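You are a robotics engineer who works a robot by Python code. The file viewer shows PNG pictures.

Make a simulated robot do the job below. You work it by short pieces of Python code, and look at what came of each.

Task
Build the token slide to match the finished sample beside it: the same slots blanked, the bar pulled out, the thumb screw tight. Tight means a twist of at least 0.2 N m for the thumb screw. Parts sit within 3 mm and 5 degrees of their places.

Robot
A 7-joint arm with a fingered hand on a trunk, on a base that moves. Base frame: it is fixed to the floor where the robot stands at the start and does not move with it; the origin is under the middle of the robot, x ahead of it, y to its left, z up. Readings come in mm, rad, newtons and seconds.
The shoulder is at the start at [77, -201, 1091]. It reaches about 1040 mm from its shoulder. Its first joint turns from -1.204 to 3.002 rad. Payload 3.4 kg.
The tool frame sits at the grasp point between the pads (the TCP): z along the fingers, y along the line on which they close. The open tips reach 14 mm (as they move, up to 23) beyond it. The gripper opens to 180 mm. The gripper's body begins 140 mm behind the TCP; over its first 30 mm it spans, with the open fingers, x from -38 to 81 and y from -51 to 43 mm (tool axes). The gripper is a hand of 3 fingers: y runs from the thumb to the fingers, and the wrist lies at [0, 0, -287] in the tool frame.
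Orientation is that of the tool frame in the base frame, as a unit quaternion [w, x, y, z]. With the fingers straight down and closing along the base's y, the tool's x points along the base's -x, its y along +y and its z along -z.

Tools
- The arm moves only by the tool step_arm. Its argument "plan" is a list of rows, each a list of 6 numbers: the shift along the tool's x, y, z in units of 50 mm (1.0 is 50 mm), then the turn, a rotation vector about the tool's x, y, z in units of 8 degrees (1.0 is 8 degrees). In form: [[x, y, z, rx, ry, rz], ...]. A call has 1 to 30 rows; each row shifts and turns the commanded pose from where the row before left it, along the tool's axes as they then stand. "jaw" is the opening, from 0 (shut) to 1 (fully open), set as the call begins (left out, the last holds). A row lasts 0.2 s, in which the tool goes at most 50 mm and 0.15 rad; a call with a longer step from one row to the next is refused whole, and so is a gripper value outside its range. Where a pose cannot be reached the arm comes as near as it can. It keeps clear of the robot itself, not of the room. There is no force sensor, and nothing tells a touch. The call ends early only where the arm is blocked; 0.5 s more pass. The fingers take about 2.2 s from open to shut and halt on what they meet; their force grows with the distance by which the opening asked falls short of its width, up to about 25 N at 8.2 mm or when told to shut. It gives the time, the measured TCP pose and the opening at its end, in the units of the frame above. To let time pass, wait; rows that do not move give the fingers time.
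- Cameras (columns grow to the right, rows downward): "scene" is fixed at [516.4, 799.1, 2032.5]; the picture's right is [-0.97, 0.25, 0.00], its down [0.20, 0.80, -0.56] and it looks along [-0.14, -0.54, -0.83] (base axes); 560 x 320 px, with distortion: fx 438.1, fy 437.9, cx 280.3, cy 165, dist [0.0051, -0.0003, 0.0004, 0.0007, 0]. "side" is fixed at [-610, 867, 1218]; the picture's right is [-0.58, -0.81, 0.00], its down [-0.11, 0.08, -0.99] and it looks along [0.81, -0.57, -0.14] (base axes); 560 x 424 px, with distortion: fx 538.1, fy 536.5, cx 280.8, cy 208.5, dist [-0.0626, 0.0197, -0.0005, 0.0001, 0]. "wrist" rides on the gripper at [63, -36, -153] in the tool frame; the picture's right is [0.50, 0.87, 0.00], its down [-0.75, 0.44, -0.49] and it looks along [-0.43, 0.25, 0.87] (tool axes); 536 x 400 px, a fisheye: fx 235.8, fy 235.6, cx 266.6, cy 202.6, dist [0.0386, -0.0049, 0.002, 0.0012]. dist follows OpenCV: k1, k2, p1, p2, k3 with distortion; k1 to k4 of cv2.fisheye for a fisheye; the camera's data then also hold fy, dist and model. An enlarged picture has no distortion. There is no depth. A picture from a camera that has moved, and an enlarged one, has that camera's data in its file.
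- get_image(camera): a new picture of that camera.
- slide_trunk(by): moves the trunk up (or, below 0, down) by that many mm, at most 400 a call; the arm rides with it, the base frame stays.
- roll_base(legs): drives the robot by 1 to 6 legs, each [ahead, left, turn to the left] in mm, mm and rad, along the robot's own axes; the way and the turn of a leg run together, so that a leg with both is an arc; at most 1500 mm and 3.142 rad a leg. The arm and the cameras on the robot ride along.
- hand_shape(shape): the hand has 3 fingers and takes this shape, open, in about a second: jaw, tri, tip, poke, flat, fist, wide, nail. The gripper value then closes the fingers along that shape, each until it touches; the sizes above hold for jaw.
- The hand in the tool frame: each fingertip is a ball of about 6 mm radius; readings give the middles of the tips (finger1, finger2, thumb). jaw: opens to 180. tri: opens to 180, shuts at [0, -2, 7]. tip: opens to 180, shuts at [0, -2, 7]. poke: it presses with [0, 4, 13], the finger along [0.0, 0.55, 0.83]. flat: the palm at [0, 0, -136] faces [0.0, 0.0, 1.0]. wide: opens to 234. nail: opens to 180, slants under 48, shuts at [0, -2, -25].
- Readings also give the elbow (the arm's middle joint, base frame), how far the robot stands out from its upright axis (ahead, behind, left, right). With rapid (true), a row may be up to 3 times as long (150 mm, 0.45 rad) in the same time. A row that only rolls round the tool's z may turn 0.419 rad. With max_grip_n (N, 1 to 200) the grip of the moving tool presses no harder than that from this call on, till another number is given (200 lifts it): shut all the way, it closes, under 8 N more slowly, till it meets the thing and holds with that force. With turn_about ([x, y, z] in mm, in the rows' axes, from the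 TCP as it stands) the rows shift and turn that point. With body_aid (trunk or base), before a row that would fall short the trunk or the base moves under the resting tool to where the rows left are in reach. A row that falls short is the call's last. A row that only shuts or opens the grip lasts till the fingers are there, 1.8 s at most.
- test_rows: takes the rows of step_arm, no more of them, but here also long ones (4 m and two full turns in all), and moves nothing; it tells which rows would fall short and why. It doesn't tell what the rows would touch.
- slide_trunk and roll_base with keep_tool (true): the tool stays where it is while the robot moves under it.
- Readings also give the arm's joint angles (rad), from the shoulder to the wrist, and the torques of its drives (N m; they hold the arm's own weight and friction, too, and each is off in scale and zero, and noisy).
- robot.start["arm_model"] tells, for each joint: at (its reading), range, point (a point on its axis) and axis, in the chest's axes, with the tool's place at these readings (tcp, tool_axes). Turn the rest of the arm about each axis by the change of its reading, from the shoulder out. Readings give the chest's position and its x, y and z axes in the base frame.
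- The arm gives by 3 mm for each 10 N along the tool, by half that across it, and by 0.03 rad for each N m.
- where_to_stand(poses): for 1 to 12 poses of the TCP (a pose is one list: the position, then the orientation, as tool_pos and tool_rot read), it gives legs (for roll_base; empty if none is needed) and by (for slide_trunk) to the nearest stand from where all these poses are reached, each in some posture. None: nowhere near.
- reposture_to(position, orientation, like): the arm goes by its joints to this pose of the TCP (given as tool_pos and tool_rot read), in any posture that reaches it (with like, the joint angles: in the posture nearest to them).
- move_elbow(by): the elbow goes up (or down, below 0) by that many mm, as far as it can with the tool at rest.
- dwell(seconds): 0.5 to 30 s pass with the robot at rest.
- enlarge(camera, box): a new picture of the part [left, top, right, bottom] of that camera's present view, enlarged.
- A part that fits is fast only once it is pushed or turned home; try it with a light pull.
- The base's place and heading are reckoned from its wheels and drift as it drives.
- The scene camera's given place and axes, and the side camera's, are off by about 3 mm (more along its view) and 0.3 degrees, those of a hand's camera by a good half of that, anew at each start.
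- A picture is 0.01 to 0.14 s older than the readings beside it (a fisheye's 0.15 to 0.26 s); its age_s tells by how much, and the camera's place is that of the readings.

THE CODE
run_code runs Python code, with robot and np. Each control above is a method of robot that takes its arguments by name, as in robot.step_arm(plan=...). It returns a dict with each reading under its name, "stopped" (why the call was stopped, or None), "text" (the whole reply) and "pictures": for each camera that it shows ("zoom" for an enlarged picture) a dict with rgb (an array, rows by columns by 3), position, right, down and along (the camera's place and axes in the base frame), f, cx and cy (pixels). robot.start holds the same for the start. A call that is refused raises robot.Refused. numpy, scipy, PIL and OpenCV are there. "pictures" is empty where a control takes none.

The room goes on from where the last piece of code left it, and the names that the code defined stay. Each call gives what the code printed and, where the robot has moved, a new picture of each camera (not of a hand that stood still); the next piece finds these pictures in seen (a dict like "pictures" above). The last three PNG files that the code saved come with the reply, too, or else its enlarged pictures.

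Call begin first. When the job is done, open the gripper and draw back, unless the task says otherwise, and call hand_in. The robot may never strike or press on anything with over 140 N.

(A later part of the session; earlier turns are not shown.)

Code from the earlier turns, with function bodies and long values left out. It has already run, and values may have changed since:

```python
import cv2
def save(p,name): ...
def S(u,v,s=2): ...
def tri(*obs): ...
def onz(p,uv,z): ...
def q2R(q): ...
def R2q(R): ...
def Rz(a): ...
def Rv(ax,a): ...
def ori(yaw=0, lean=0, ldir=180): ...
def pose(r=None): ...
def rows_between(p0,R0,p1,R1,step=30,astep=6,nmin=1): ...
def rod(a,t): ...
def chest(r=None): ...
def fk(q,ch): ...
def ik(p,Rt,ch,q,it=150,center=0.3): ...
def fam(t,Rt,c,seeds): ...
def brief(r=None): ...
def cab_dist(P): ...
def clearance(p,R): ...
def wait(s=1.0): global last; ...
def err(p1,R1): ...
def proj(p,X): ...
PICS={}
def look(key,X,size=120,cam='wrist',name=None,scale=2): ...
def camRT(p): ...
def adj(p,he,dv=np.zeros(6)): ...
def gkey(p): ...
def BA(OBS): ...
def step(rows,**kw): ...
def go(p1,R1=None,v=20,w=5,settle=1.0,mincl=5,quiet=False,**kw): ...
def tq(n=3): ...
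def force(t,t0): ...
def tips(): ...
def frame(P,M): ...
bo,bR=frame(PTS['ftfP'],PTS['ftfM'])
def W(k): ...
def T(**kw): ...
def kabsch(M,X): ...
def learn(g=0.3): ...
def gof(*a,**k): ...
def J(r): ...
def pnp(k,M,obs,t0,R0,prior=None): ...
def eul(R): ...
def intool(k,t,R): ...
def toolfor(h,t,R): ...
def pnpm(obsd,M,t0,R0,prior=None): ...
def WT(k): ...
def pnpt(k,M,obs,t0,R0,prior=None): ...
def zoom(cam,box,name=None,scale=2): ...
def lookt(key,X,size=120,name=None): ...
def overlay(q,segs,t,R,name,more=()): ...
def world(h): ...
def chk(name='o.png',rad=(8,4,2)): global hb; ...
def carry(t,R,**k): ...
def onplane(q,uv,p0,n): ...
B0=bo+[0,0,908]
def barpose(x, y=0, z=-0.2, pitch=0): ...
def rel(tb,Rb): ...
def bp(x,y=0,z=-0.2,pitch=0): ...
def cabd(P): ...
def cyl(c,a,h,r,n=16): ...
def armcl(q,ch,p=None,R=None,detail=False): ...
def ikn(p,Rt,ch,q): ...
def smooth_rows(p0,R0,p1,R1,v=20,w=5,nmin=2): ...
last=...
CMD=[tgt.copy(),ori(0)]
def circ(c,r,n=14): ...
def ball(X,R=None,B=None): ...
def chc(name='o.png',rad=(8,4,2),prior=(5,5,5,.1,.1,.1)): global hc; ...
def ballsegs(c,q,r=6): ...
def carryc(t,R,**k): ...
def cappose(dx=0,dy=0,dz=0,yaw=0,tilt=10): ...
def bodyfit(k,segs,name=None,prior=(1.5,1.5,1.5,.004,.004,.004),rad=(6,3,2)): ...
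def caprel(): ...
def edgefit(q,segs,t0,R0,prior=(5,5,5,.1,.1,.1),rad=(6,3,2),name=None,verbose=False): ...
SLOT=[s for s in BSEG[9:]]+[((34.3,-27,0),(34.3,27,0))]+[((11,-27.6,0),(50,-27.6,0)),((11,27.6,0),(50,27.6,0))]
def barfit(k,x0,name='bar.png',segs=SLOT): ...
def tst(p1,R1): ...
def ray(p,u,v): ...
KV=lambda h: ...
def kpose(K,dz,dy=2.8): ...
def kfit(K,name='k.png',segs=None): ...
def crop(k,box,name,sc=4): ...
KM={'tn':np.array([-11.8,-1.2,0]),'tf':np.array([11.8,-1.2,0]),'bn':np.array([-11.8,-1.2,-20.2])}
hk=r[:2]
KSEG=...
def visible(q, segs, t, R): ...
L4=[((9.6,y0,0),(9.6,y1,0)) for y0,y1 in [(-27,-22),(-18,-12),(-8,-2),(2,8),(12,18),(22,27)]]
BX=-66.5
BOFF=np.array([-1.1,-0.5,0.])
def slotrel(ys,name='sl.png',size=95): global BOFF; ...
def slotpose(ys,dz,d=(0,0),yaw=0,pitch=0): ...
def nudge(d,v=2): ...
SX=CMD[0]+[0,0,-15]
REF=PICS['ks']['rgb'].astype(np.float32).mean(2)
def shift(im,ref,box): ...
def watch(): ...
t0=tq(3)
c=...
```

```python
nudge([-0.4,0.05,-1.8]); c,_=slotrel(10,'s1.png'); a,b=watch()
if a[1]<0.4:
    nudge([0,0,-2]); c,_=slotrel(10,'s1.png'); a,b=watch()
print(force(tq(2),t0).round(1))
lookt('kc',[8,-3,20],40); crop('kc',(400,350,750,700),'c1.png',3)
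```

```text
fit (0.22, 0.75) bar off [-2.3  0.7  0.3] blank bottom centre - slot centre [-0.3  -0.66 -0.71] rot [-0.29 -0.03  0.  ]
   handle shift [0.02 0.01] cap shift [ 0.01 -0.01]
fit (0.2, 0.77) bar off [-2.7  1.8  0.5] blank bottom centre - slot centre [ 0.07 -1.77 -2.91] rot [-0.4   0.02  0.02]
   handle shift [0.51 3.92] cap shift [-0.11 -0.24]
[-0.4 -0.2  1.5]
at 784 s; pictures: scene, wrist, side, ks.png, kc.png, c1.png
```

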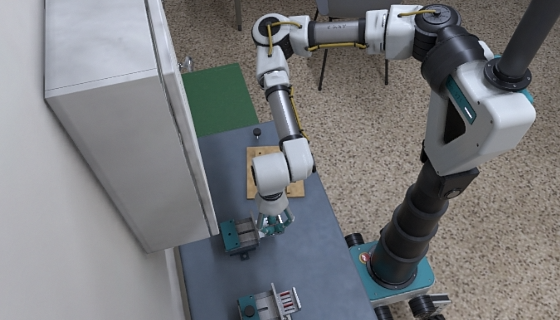

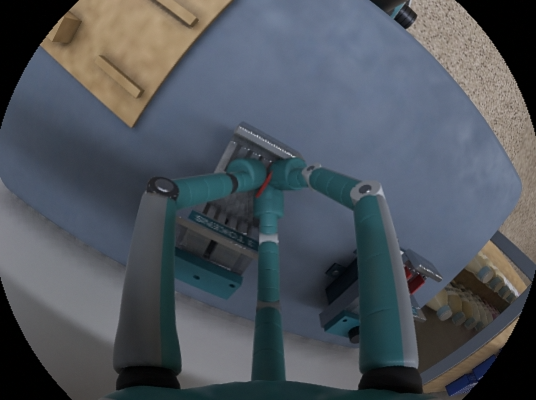

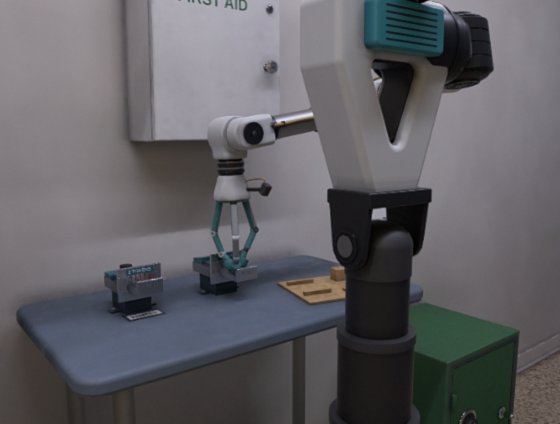

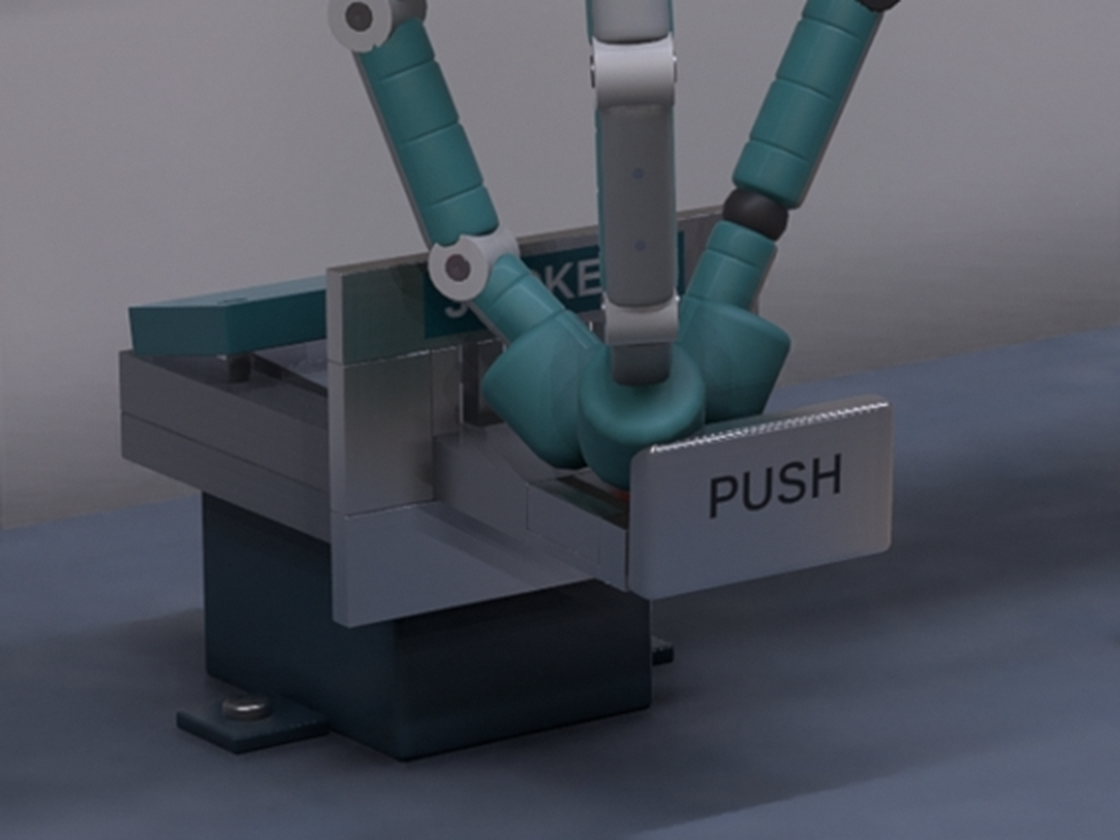

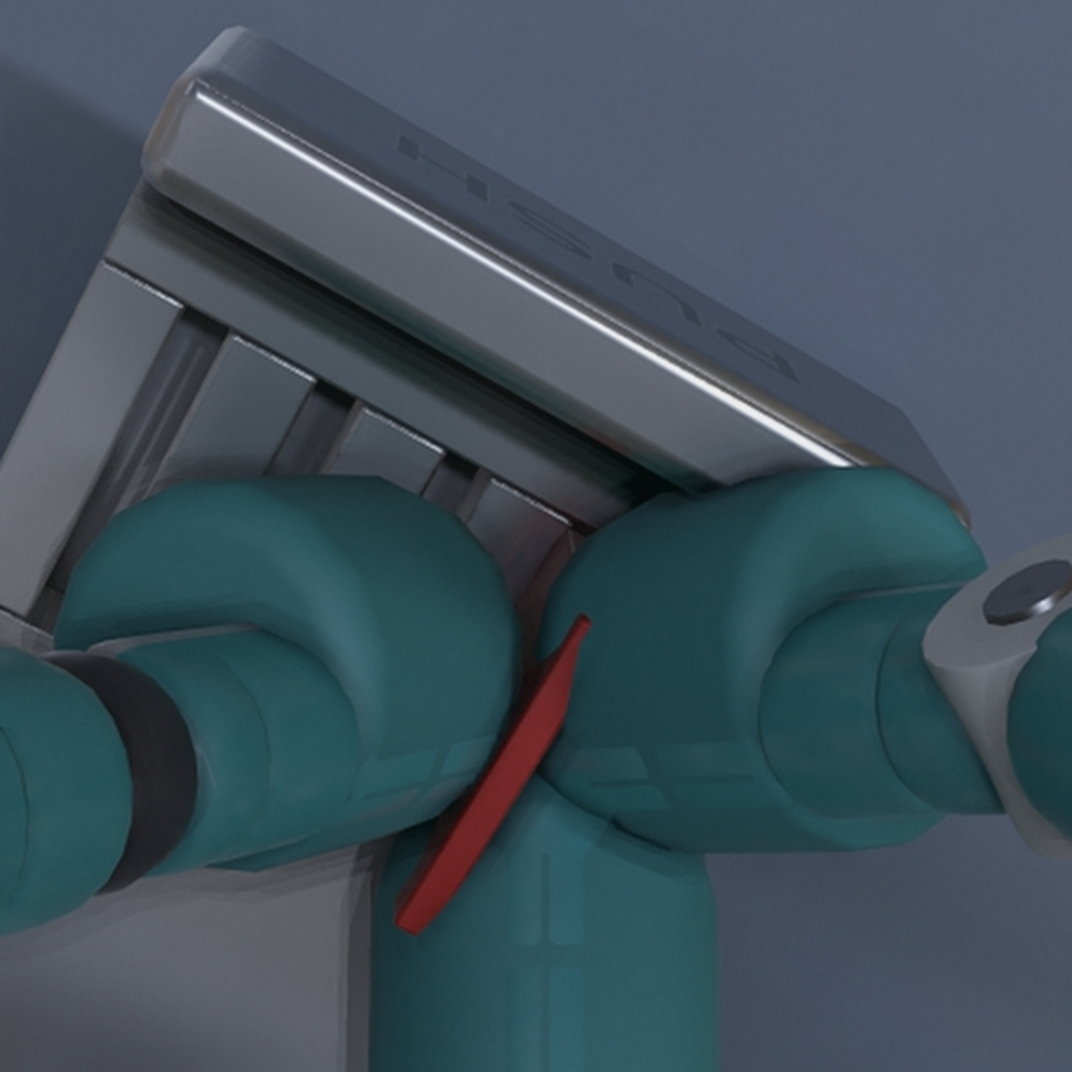

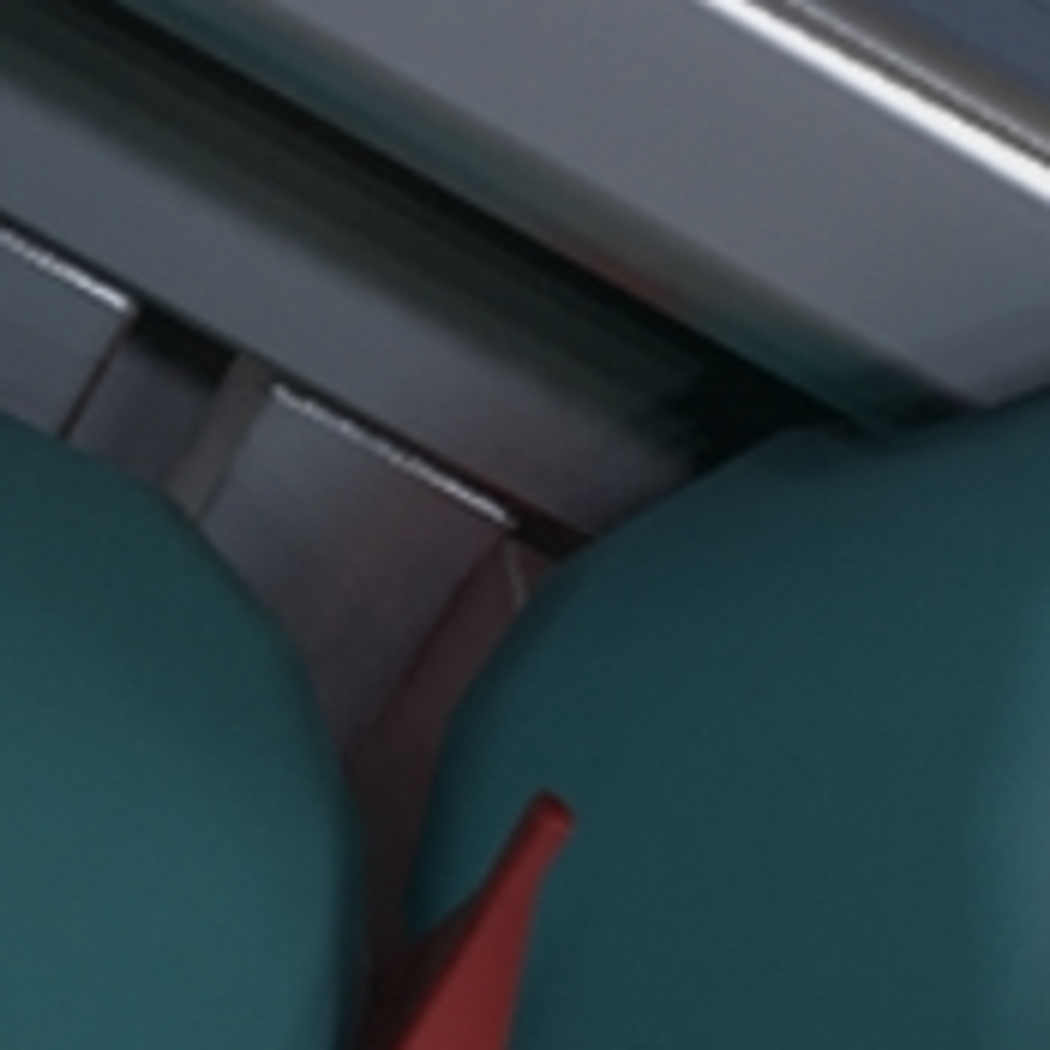

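```python
nudge([0,0,3],v=0.8); watch(); nudge([0,0,3],v=1); watch()
lookt('kc',[0,0,20],50)
print(last['fingertips'])
```

```text
handle shift [0.04 0.01] cap shift [-0.03 -0.03]
   handle shift [0.03 0.01] cap shift [-0.03 -0.03]
[[5.1, 2.4, 6.9], [-5.2, 3.9, 7.0], [-0.8, -7.8, 6.3]]
at 789 s; pictures: scene, wrist, side, ks.png, kc.png
```

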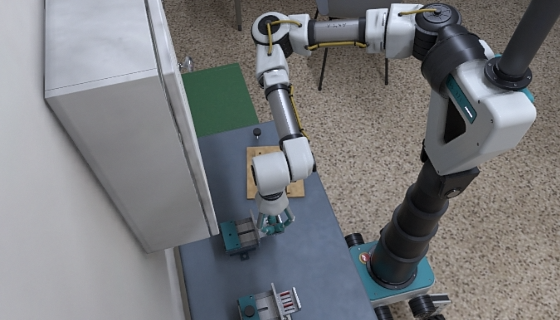

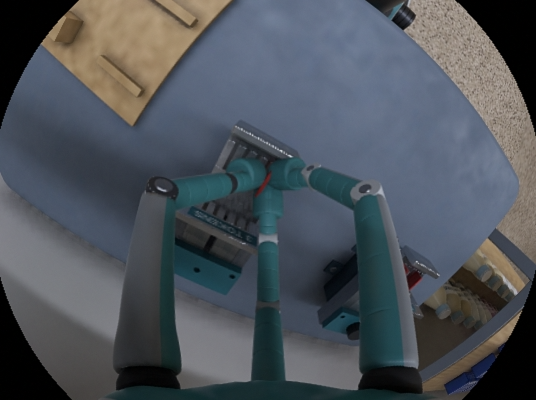

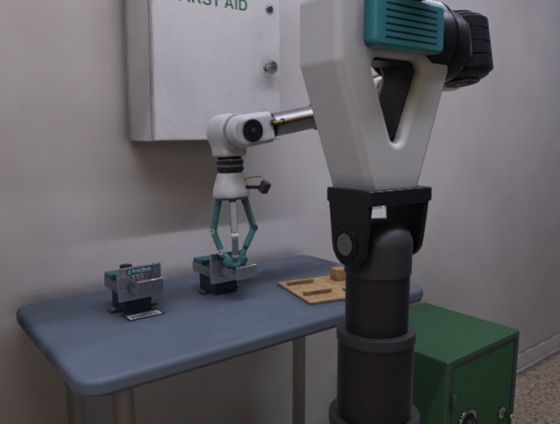

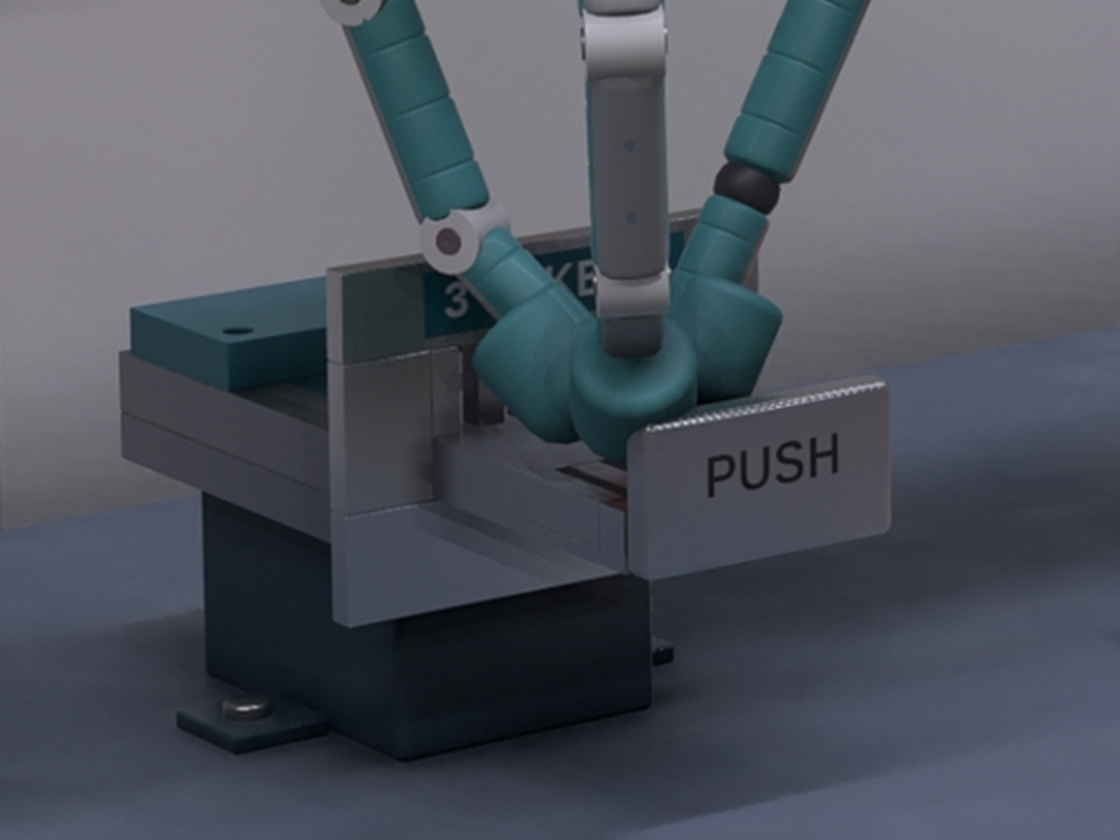

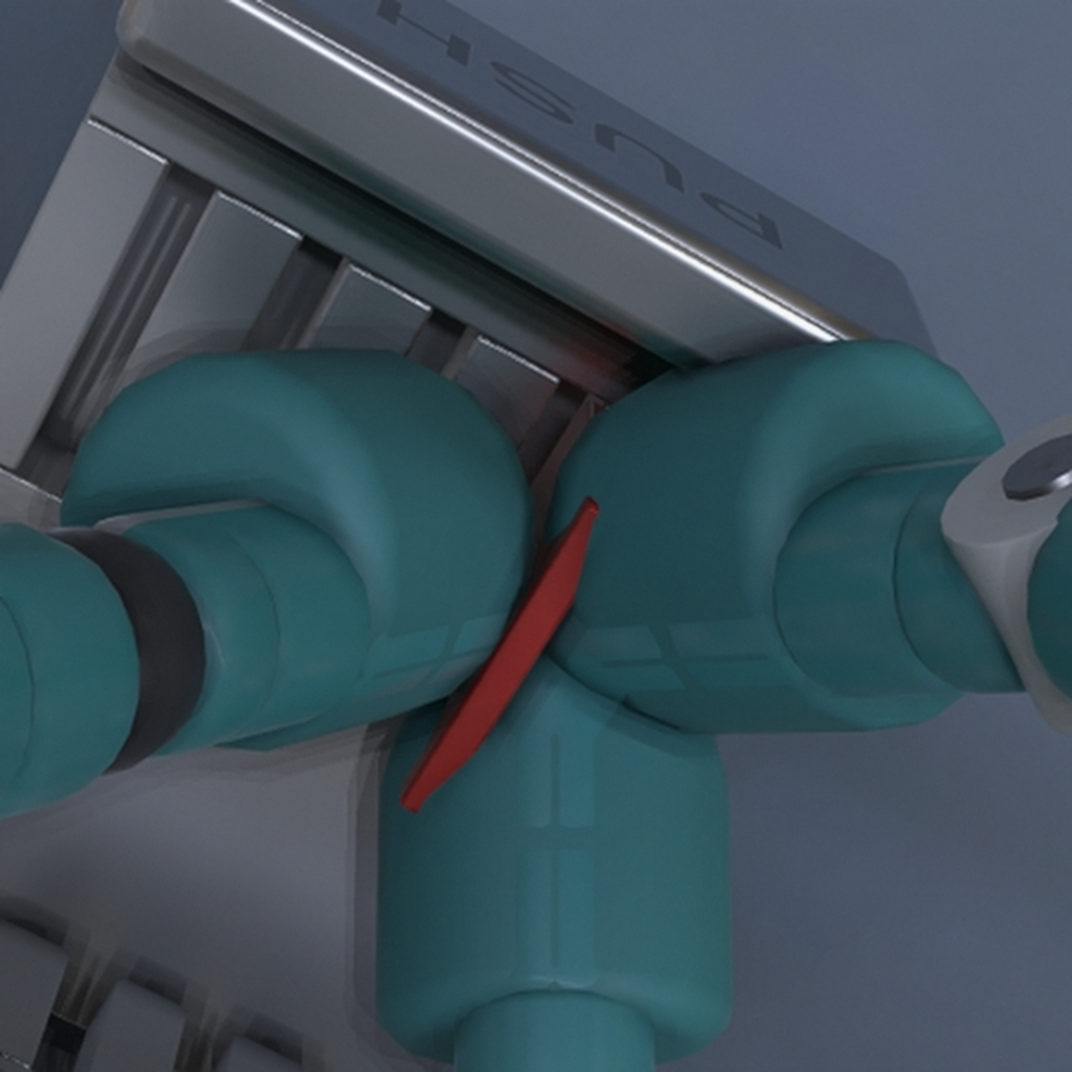

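```python
crop('kc',(380,340,700,660),'c1.png',3)
r=pnpt('kc',KM,{'tn':(588,496),'tf':(401,801),'bn':(592,395)},hk[0],hk[1],prior=(.7,1,.3,.03,.04,.03)); hk=r[:2]; print(hk[0].round(2),eul(hk[1]),r[2],hk[0]+hk[1]@KM['bn'])
c,Rr=slotrel(10,'s1.png')
```

```text
[-0.15 -2.65  1.31] [ 179.66    1.1  -177.46] 0.5193392415837366 [11.255 -3.023 21.764]
fit (0.36, 0.7) bar off [-1.1 -0.3  1. ] blank bottom centre - slot centre [-1.64  1.19  2.92] rot [0.13 0.14 0.83]
at 789 s; pictures: c1.png, s1.png
```

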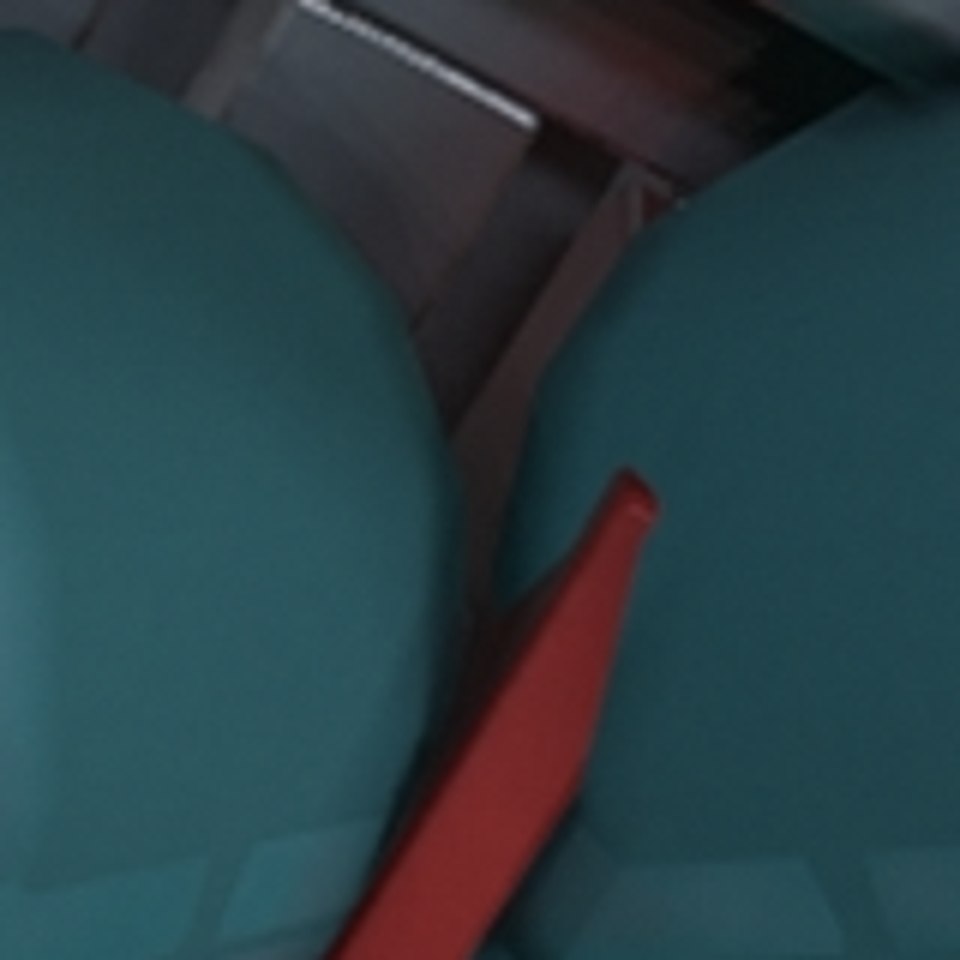

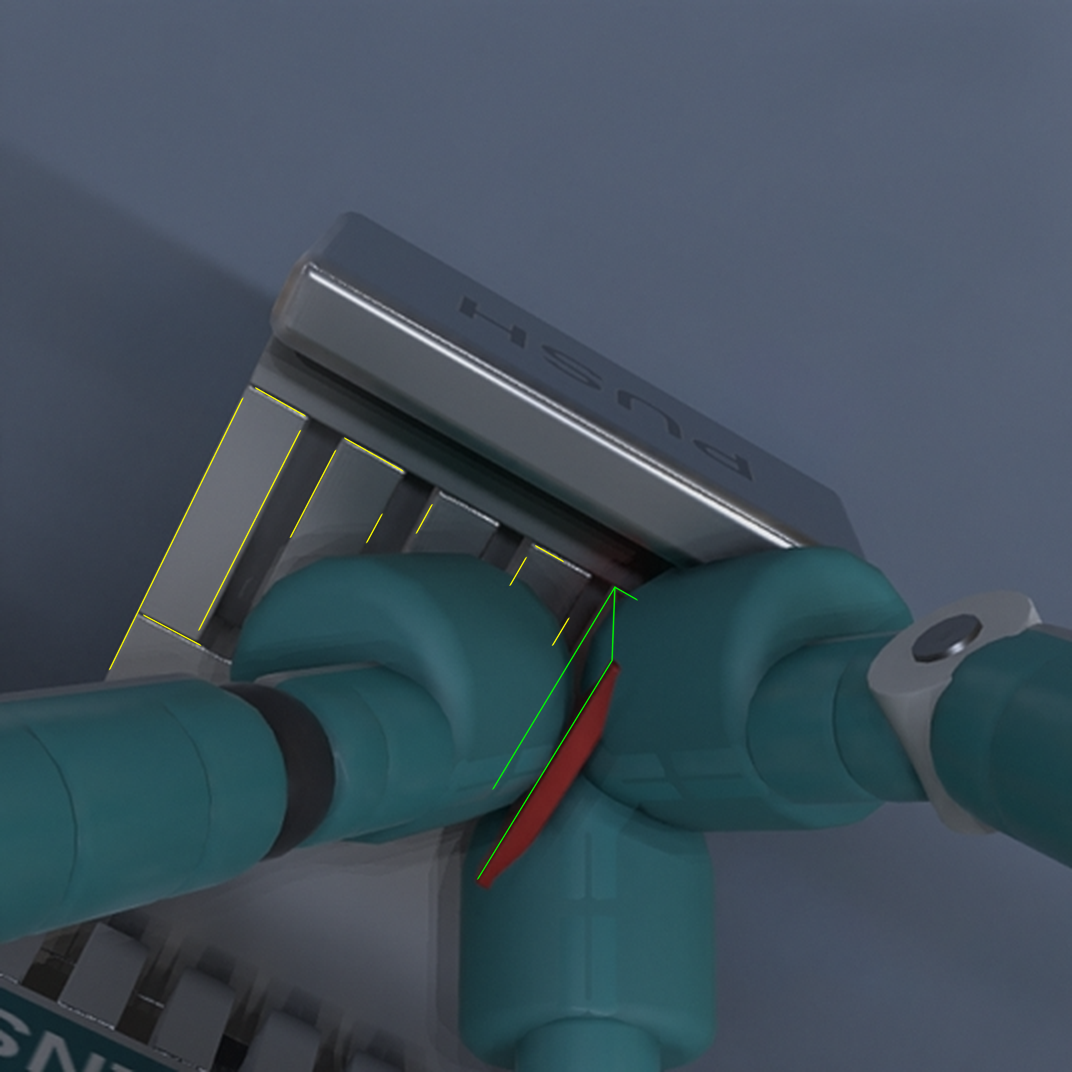

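```python
def feed(ys,depth,nmax=16):
    c,_=slotrel(ys,'s1.png')
    for i in range(nmax):
        ok=abs(c[0])<0.35 and abs(c[1])<0.3
        dz=-min(1.5,c[2]-0.9) if c[2]>1.3 else (-0.75 if ok or c[2]<-1.2 else 0)
        nudge([-0.7*c[0],-0.7*c[1],dz],v=1)
        c,_=slotrel(ys,'s1.png'); a,b=watch()
        if a[1]>0.4: print('dip'); break
        if c[2]<-depth: break
    lookt('kc',[0,0,20],50)
    return c
c=feed(10,3.5)
```

```text
fit (0.3, 0.72) bar off [-1.1 -0.4  1.1] blank bottom centre - slot centre [-1.58  1.19  2.8 ] rot [0.08 0.13 0.83]
fit (0.18, 0.72) bar off [-1.9  0.2  1. ] blank bottom centre - slot centre [ 0.24 -0.3   1.44] rot [0.03 0.1  0.81]
   handle shift [0.04 0.01] cap shift [-0.02 -0.03]
fit (0.16, 0.72) bar off [-2.4  0.2  0.8] blank bottom centre - slot centre [ 0.62 -0.07  1.04] rot [0.04 0.09 0.8 ]
   handle shift [0.03 0.01] cap shift [-0.02 -0.03]
fit (0.21, 0.71) bar off [-2.8  0.2  0.7] blank bottom centre - slot centre [ 0.6  -0.11  1.21] rot [0.03 0.09 0.8 ]
   handle shift [0.03 0.01] cap shift [-0.02 -0.03]
fit (0.19, 0.73) bar off [-1.7  0.4  0.7] blank bottom centre - slot centre [-0.99 -0.12  1.17] rot [0.06 0.1  0.81]
   handle shift [0.04 0.01] cap shift [-0.03 -0.03]
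fit (0.19, 0.75) bar off [-2.2  0.5  0.7] blank bottom centre - slot centre [ 0.29 -0.16  1.21] rot [0.02 0.1  0.81]
   handle shift [0.03 0.01] cap shift [-0.03 -0.03]
fit (0.2, 0.75) bar off [-2.6  0.4  0.8] blank bottom centre - slot centre [0.46 0.06 0.36] rot [0.04 0.12 0.82]
   handle shift [0.04 0.01] cap shift [-0.02 -0.02]
fit (0.19, 0.68) bar off [-2.5 -0.2  0.5] blank bottom centre - slot centre [0.02 0.56 0.66] rot [0.05 0.07 0.79]
   handle shift [0.04 0.01] cap shift [-0.03 -0.03]
fit (0.2, 0.7) bar off [-1.6  0.8  0.5] blank bottom centre - slot centre [-0.89 -0.77  0.63] rot [0.05 0.08 0.79]
   handle shift [0.04 0.01] cap shift [-0.03 -0.03]
fit (0.21, 0.75) bar off [-2.2  1.3  0.8] blank bottom centre - slot centre [ 0.24 -0.77  0.29] rot [0.02 0.12 0.82]
   handle shift [0.04 0.01] cap shift [-0.02 -0.02]
fit (0.19, 0.76) bar off [-1.7  1.4  1. ] blank bottom centre - slot centre [-0.39 -0.25  0.08] rot [0.02 0.12 0.82]
   handle shift [0.03 0.01] cap shift [-0.03 -0.03]
fit (0.24, 0.7) bar off [-1.9  0.4  1.1] blank bottom centre - slot centre [0.17 0.93 0.01] rot [0.06 0.12 0.82]
   handle shift [0.03 0.01] cap shift [-0.03 -0.03]
fit (0.19, 0.72) bar off [-1.3  0.2  1.2] blank bottom centre - slot centre [-0.59  0.47 -0.11] rot [0.06 0.11 0.81]
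   handle shift [0.04 0.01] cap shift [-0.03 -0.03]
fit (0.2, 0.71) bar off [-1.  -0.3  1.3] blank bottom centre - slot centre [-0.47  0.64 -0.22] rot [0.07 0.11 0.81]
   handle shift [0.04 0.01] cap shift [-0.03 -0.03]
fit (0.17, 0.7) bar off [-1.7  0.4  1.4] blank bottom centre - slot centre [ 0.59 -0.5  -0.3 ] rot [0.03 0.1  0.81]
   handle shift [0.04 0.01] cap shift [-0.02 -0.02]
fit (0.18, 0.74) bar off [-1.4  0.2  1.5] blank bottom centre - slot centre [-0.11  0.03 -0.38] rot [0.06 0.1  0.81]
   handle shift [0.04 0.01] cap shift [-0.03 -0.03]
fit (0.2, 0.73) bar off [-2.  -0.2  1.4] blank bottom centre - slot centre [ 0.52  0.35 -1.01] rot [0.06 0.08 0.8 ]
   handle shift [0.02 0.02] cap shift [-0.02 -0.03]
at 815 s; pictures: scene, wrist, side, s1.png, ks.png, kc.png
```

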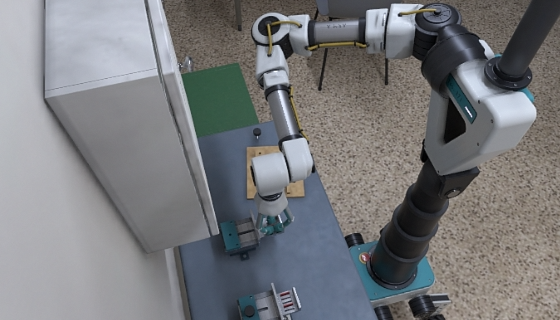

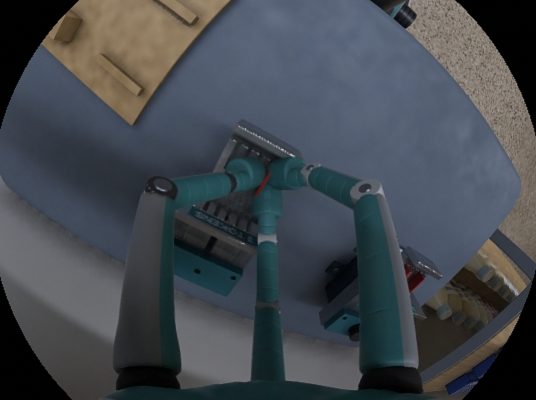

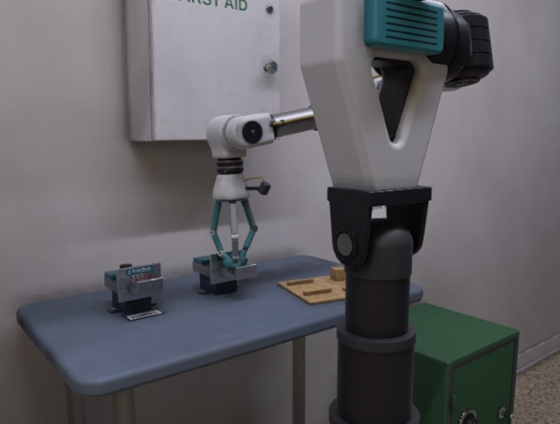

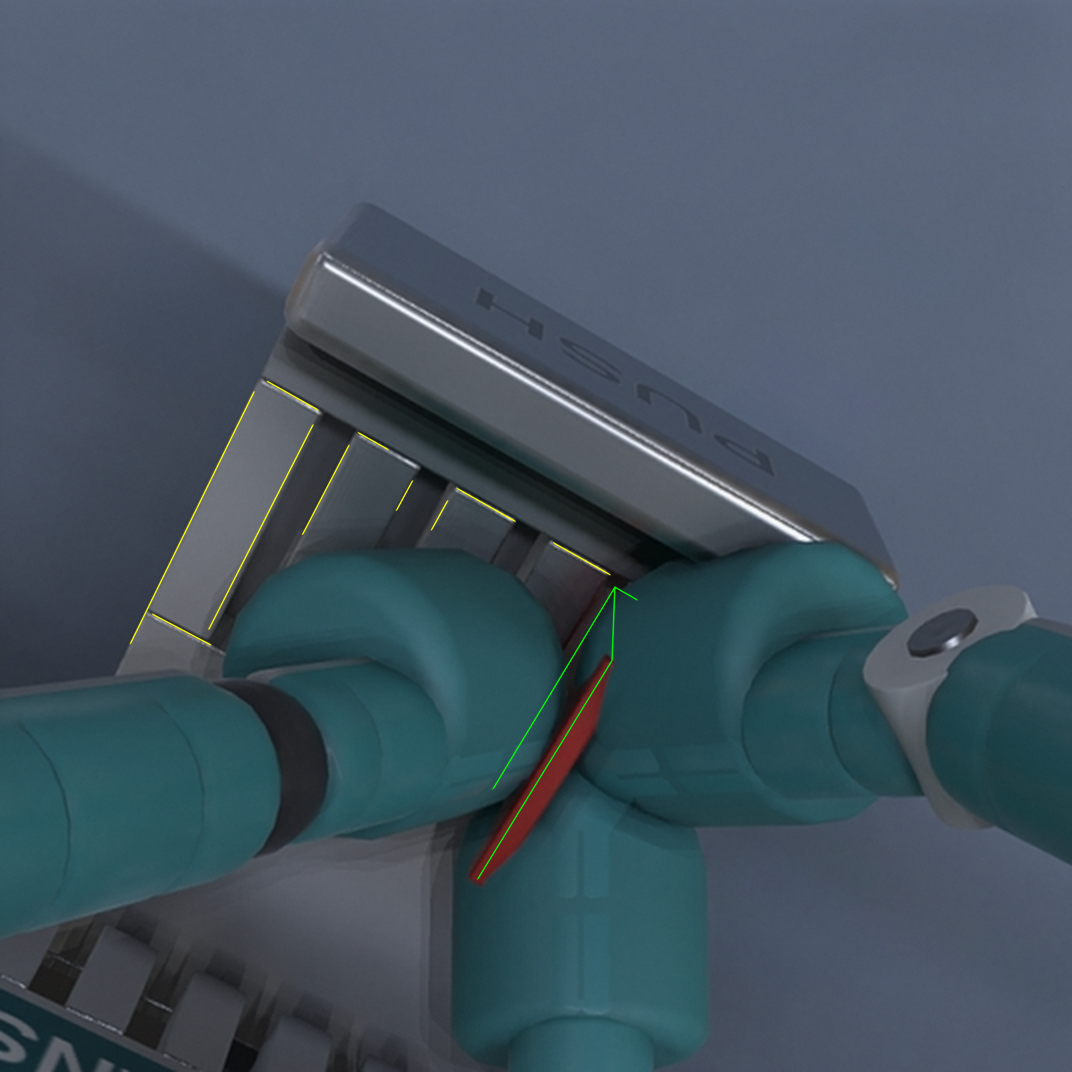

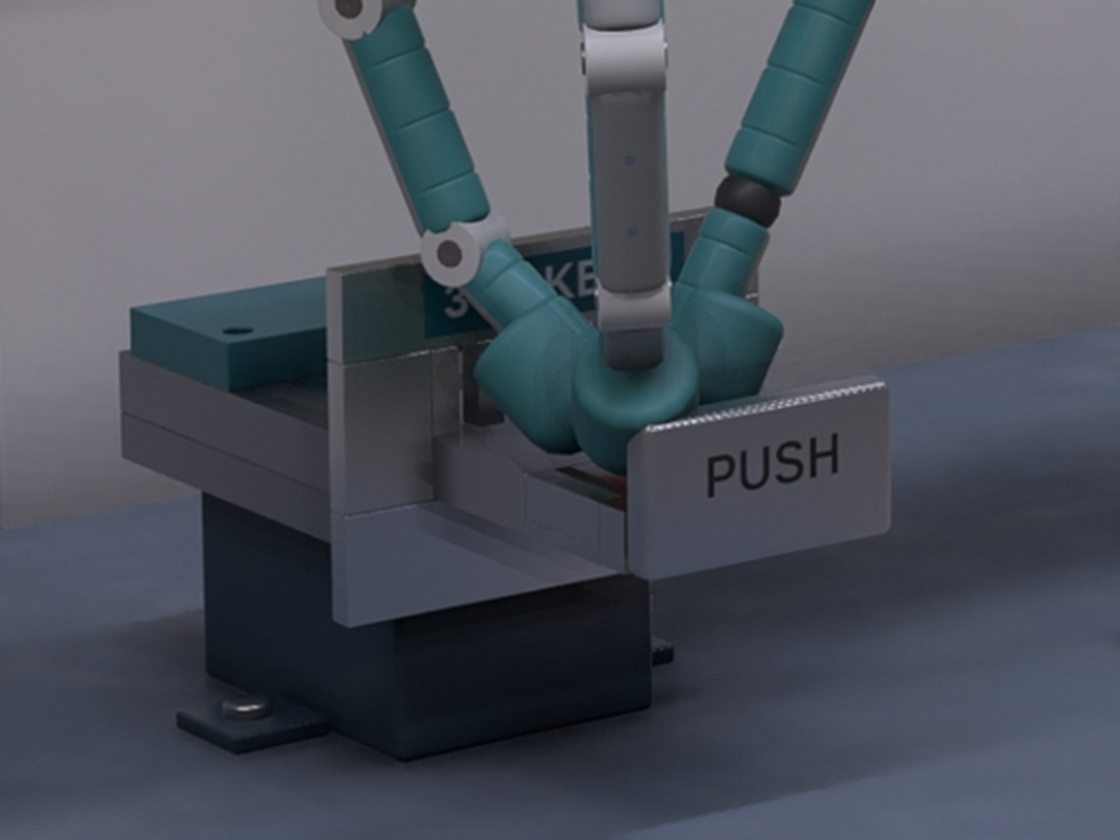

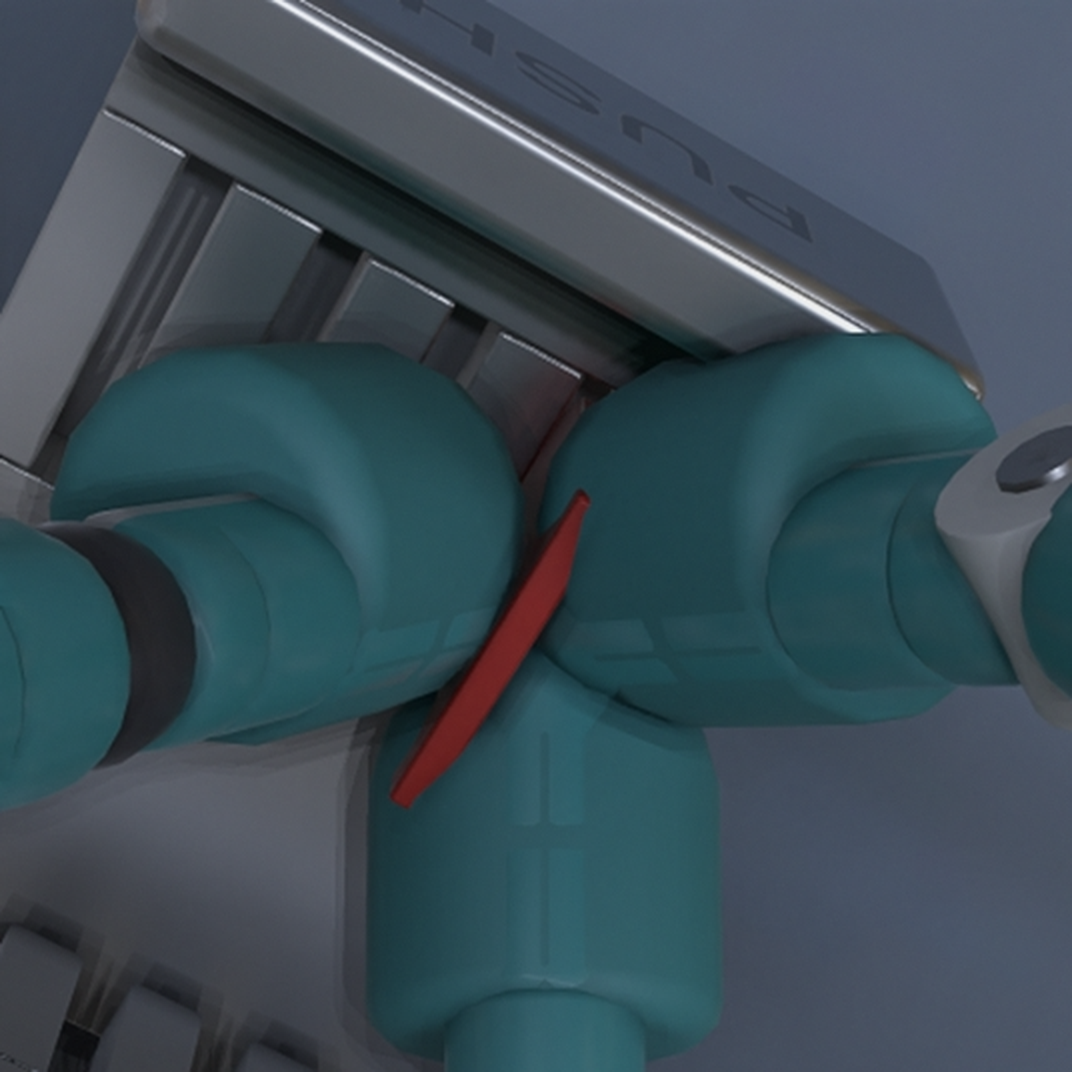

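```python
KT=[((-8,-1.2,0),(10.5,-1.2,0)),((11.8,-0.9,0),(11.8,0.2,0)),((-11.8,-1.0,0),(-11.8,-0.5,0))]
def ktrack(q):
    global hk
    rgb=q['rgb'].astype(float); red=np.clip(rgb[...,0]-rgb[...,1]-15,0,45); 
    q2=dict(q); q2['rgb']=np.dstack([red]*3)*3
    h=edgefit(q2,KT,hk[0],hk[1],prior=(.6,1,.01,.001,.001,.01),rad=(5,3,2)); hk=h[:2]
def shift2(im,ref,box,m=30):
    x0,y0,x1,y1=[v//2 for v in box]
    r=cv2.matchTemplate(im[y0-m:y1+m,x0-m:x1+m],ref[y0:y1,x0:x1],cv2.TM_CCOEFF_NORMED); j,i=np.unravel_index(r.argmax(),r.shape)
    sub=lambda a,b,c:0.5*(a-c)/(a-2*b+c)
    return (np.array([i+sub(*r[j,i-1:i+2])-m,j+sub(*r[j-1:j+2,i])-m])/2.6).round(2)
def slotrel(ys,name='sl.png',size=80,zoff=0.3):
    global BOFF
    lookt('sl',[6,-6,20] if ys>0 else [6,6,20],size,name); q=WT('sl'); p,R=CMD
    ktrack(q); BOFF[2]=zoff
    t0_=R.T@(B0+BOFF+bR@[BX,0,-0.3]-p); R0=R.T@bR
    sg=visible(q,SLOT+L4,t0_,R0)
    h=edgefit(q,sg,t0_,R0,prior=(2,2,.1,.003,.003,.006),rad=(8,4,2))
    overlay(q,sg,h[0],h[1],name,more=[(KSEG,hk[0],hk[1],(0,255,0))])
    c=h[1].T@(hk[0]+hk[1]@[0,0,-20.2]-h[0])-[21.95,ys,0]
    BOFF=p+R@h[0]-(B0+bR@[BX,0,-0.3])
    print('fit',h[2],'off',BOFF.round(1),'hk',hk[0].round(2),'c',c.round(2),'rot',eul(h[1].T@hk[1]))
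    return c,h[1].T@hk[1]
c,Rr=slotrel(10,'s1.png')
im=PICS['ks']['rgb'].astype(np.float32).mean(2); print('side',shift2(im,REF,(596,100,664,320)),'-> z',4.59-shift2(im,REF,(596,100,664,320))[1])
```

```text
fit (0.35, 0.74) off [-1.7 -0.2  0.3] hk [-0.27 -3.34  1.31] c [ 0.32 -0.27  0.08] rot [-0.15  0.11  0.8 ]
side [0.21 3.98] -> z 0.6099999999999999
at 815 s; pictures: s1.png
```

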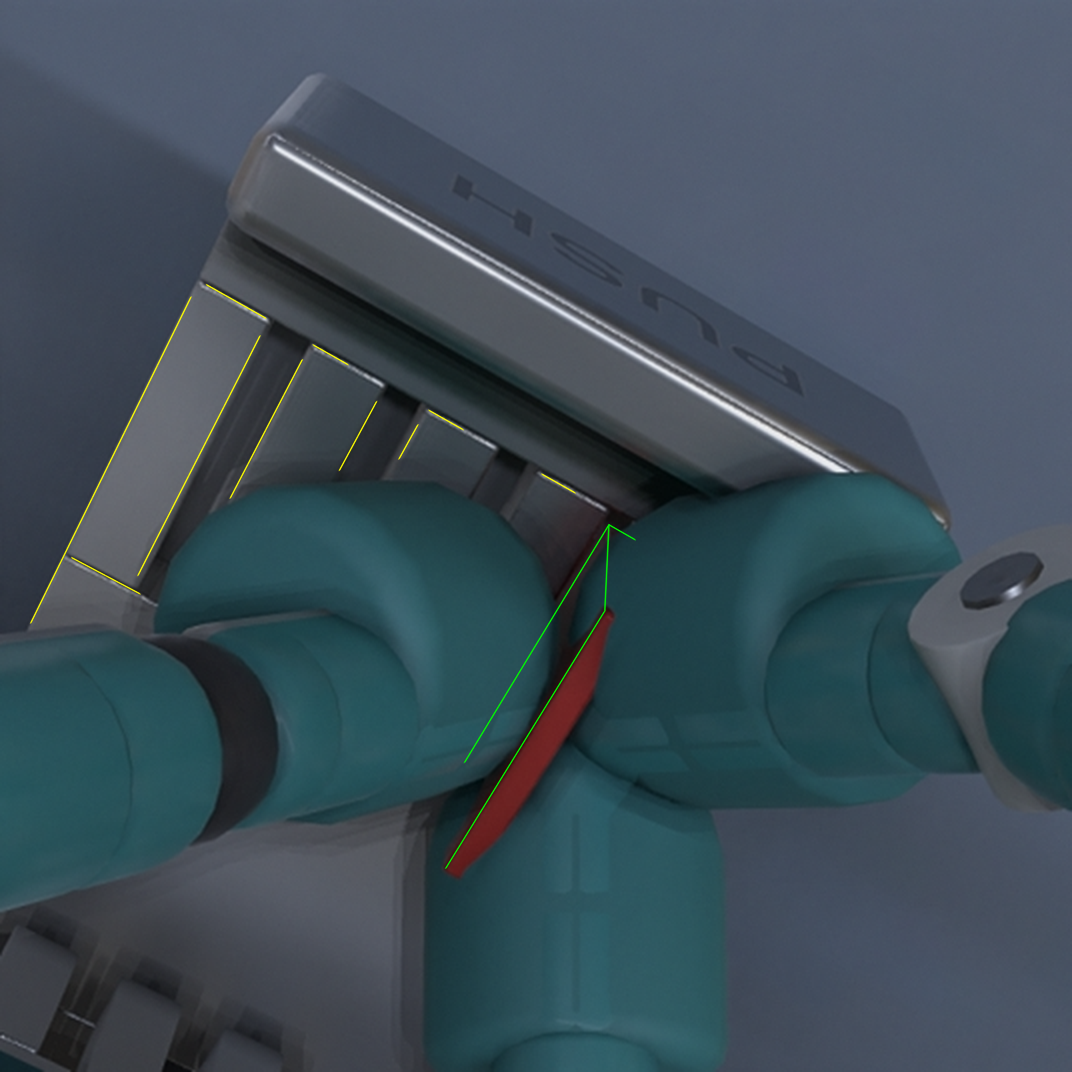

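```python
def feed(ys,depth,nmax=12,zoff=0.3):
    c,_=slotrel(ys,'s1.png',zoff=zoff); a,b=watch()
    for i in range(nmax):
        dz=-min(1.5,c[2]-0.5) if c[2]>1.3 else (-0.6 if a[1]<0.3 else (0 if a[1]<1.2 else 0.5))
        nudge([-0.5*c[0],-0.5*c[1],dz],v=1)
        c,_=slotrel(ys,'s1.png',zoff=zoff); a,b=watch()
        if a[1]>2: print('dip'); nudge([0,0,1.5],v=1); break
        if c[2]<-depth and a[1]<0.3: break
    lookt('kc',[0,0,20],50)
    return c
c=feed(10,3.5,9)
```

```text
fit (0.28, 0.74) off [-1.7 -0.2  0.3] hk [-0.28 -3.37  1.31] c [ 0.35 -0.29  0.08] rot [-0.32  0.1   0.8 ]
   handle shift [0.02 0.02] cap shift [-0.02 -0.03]
fit (0.39, 0.73) off [-1.3  0.1  0.3] hk [-0.1  -3.17  1.31] c [-0.39 -0.27 -0.51] rot [-0.07  0.11  0.81]
   handle shift [0.02 0.01] cap shift [-0.1  -0.06]
fit (0.51, 0.62) off [-0.5 -0.3  0.3] hk [-0.08 -3.21  1.31] c [-0.98  0.35 -1.13] rot [0.14 0.12 0.82]
   handle shift [0.02 0.01] cap shift [-0.1  -0.06]
fit (0.51, 0.63) off [-0.5 -0.4  0.3] hk [-0.09 -3.22  1.31] c [-0.48  0.25 -1.73] rot [0.19 0.12 0.82]
   handle shift [0.02 0.01] cap shift [-0.1  -0.06]
fit (0.48, 0.72) off [-1.5 -0.4  0.3] hk [-0.12 -2.98  1.31] c [ 0.81  0.33 -2.36] rot [0.08 0.12 0.82]
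   handle shift [-0.14 -0.  ] cap shift [-0.1  -0.06]
fit (0.4, 0.75) off [-1.5 -0.   0.3] hk [-0.26 -3.    1.31] c [ 0.49 -0.36 -2.92] rot [-0.03  0.11  0.81]
   handle shift [ 0.49 -0.08] cap shift [-0.1  -0.06]
fit (0.56, 0.64) off [-0.9 -0.2  0.3] hk [-0.3  -2.93  1.31] c [-0.31  0.16 -3.54] rot [0.11 0.12 0.82]
   handle shift [ 0.52 -0.08] cap shift [-0.1  -0.06]
at 825 s; pictures: scene, wrist, side, s1.png, ks.png, kc.png
```

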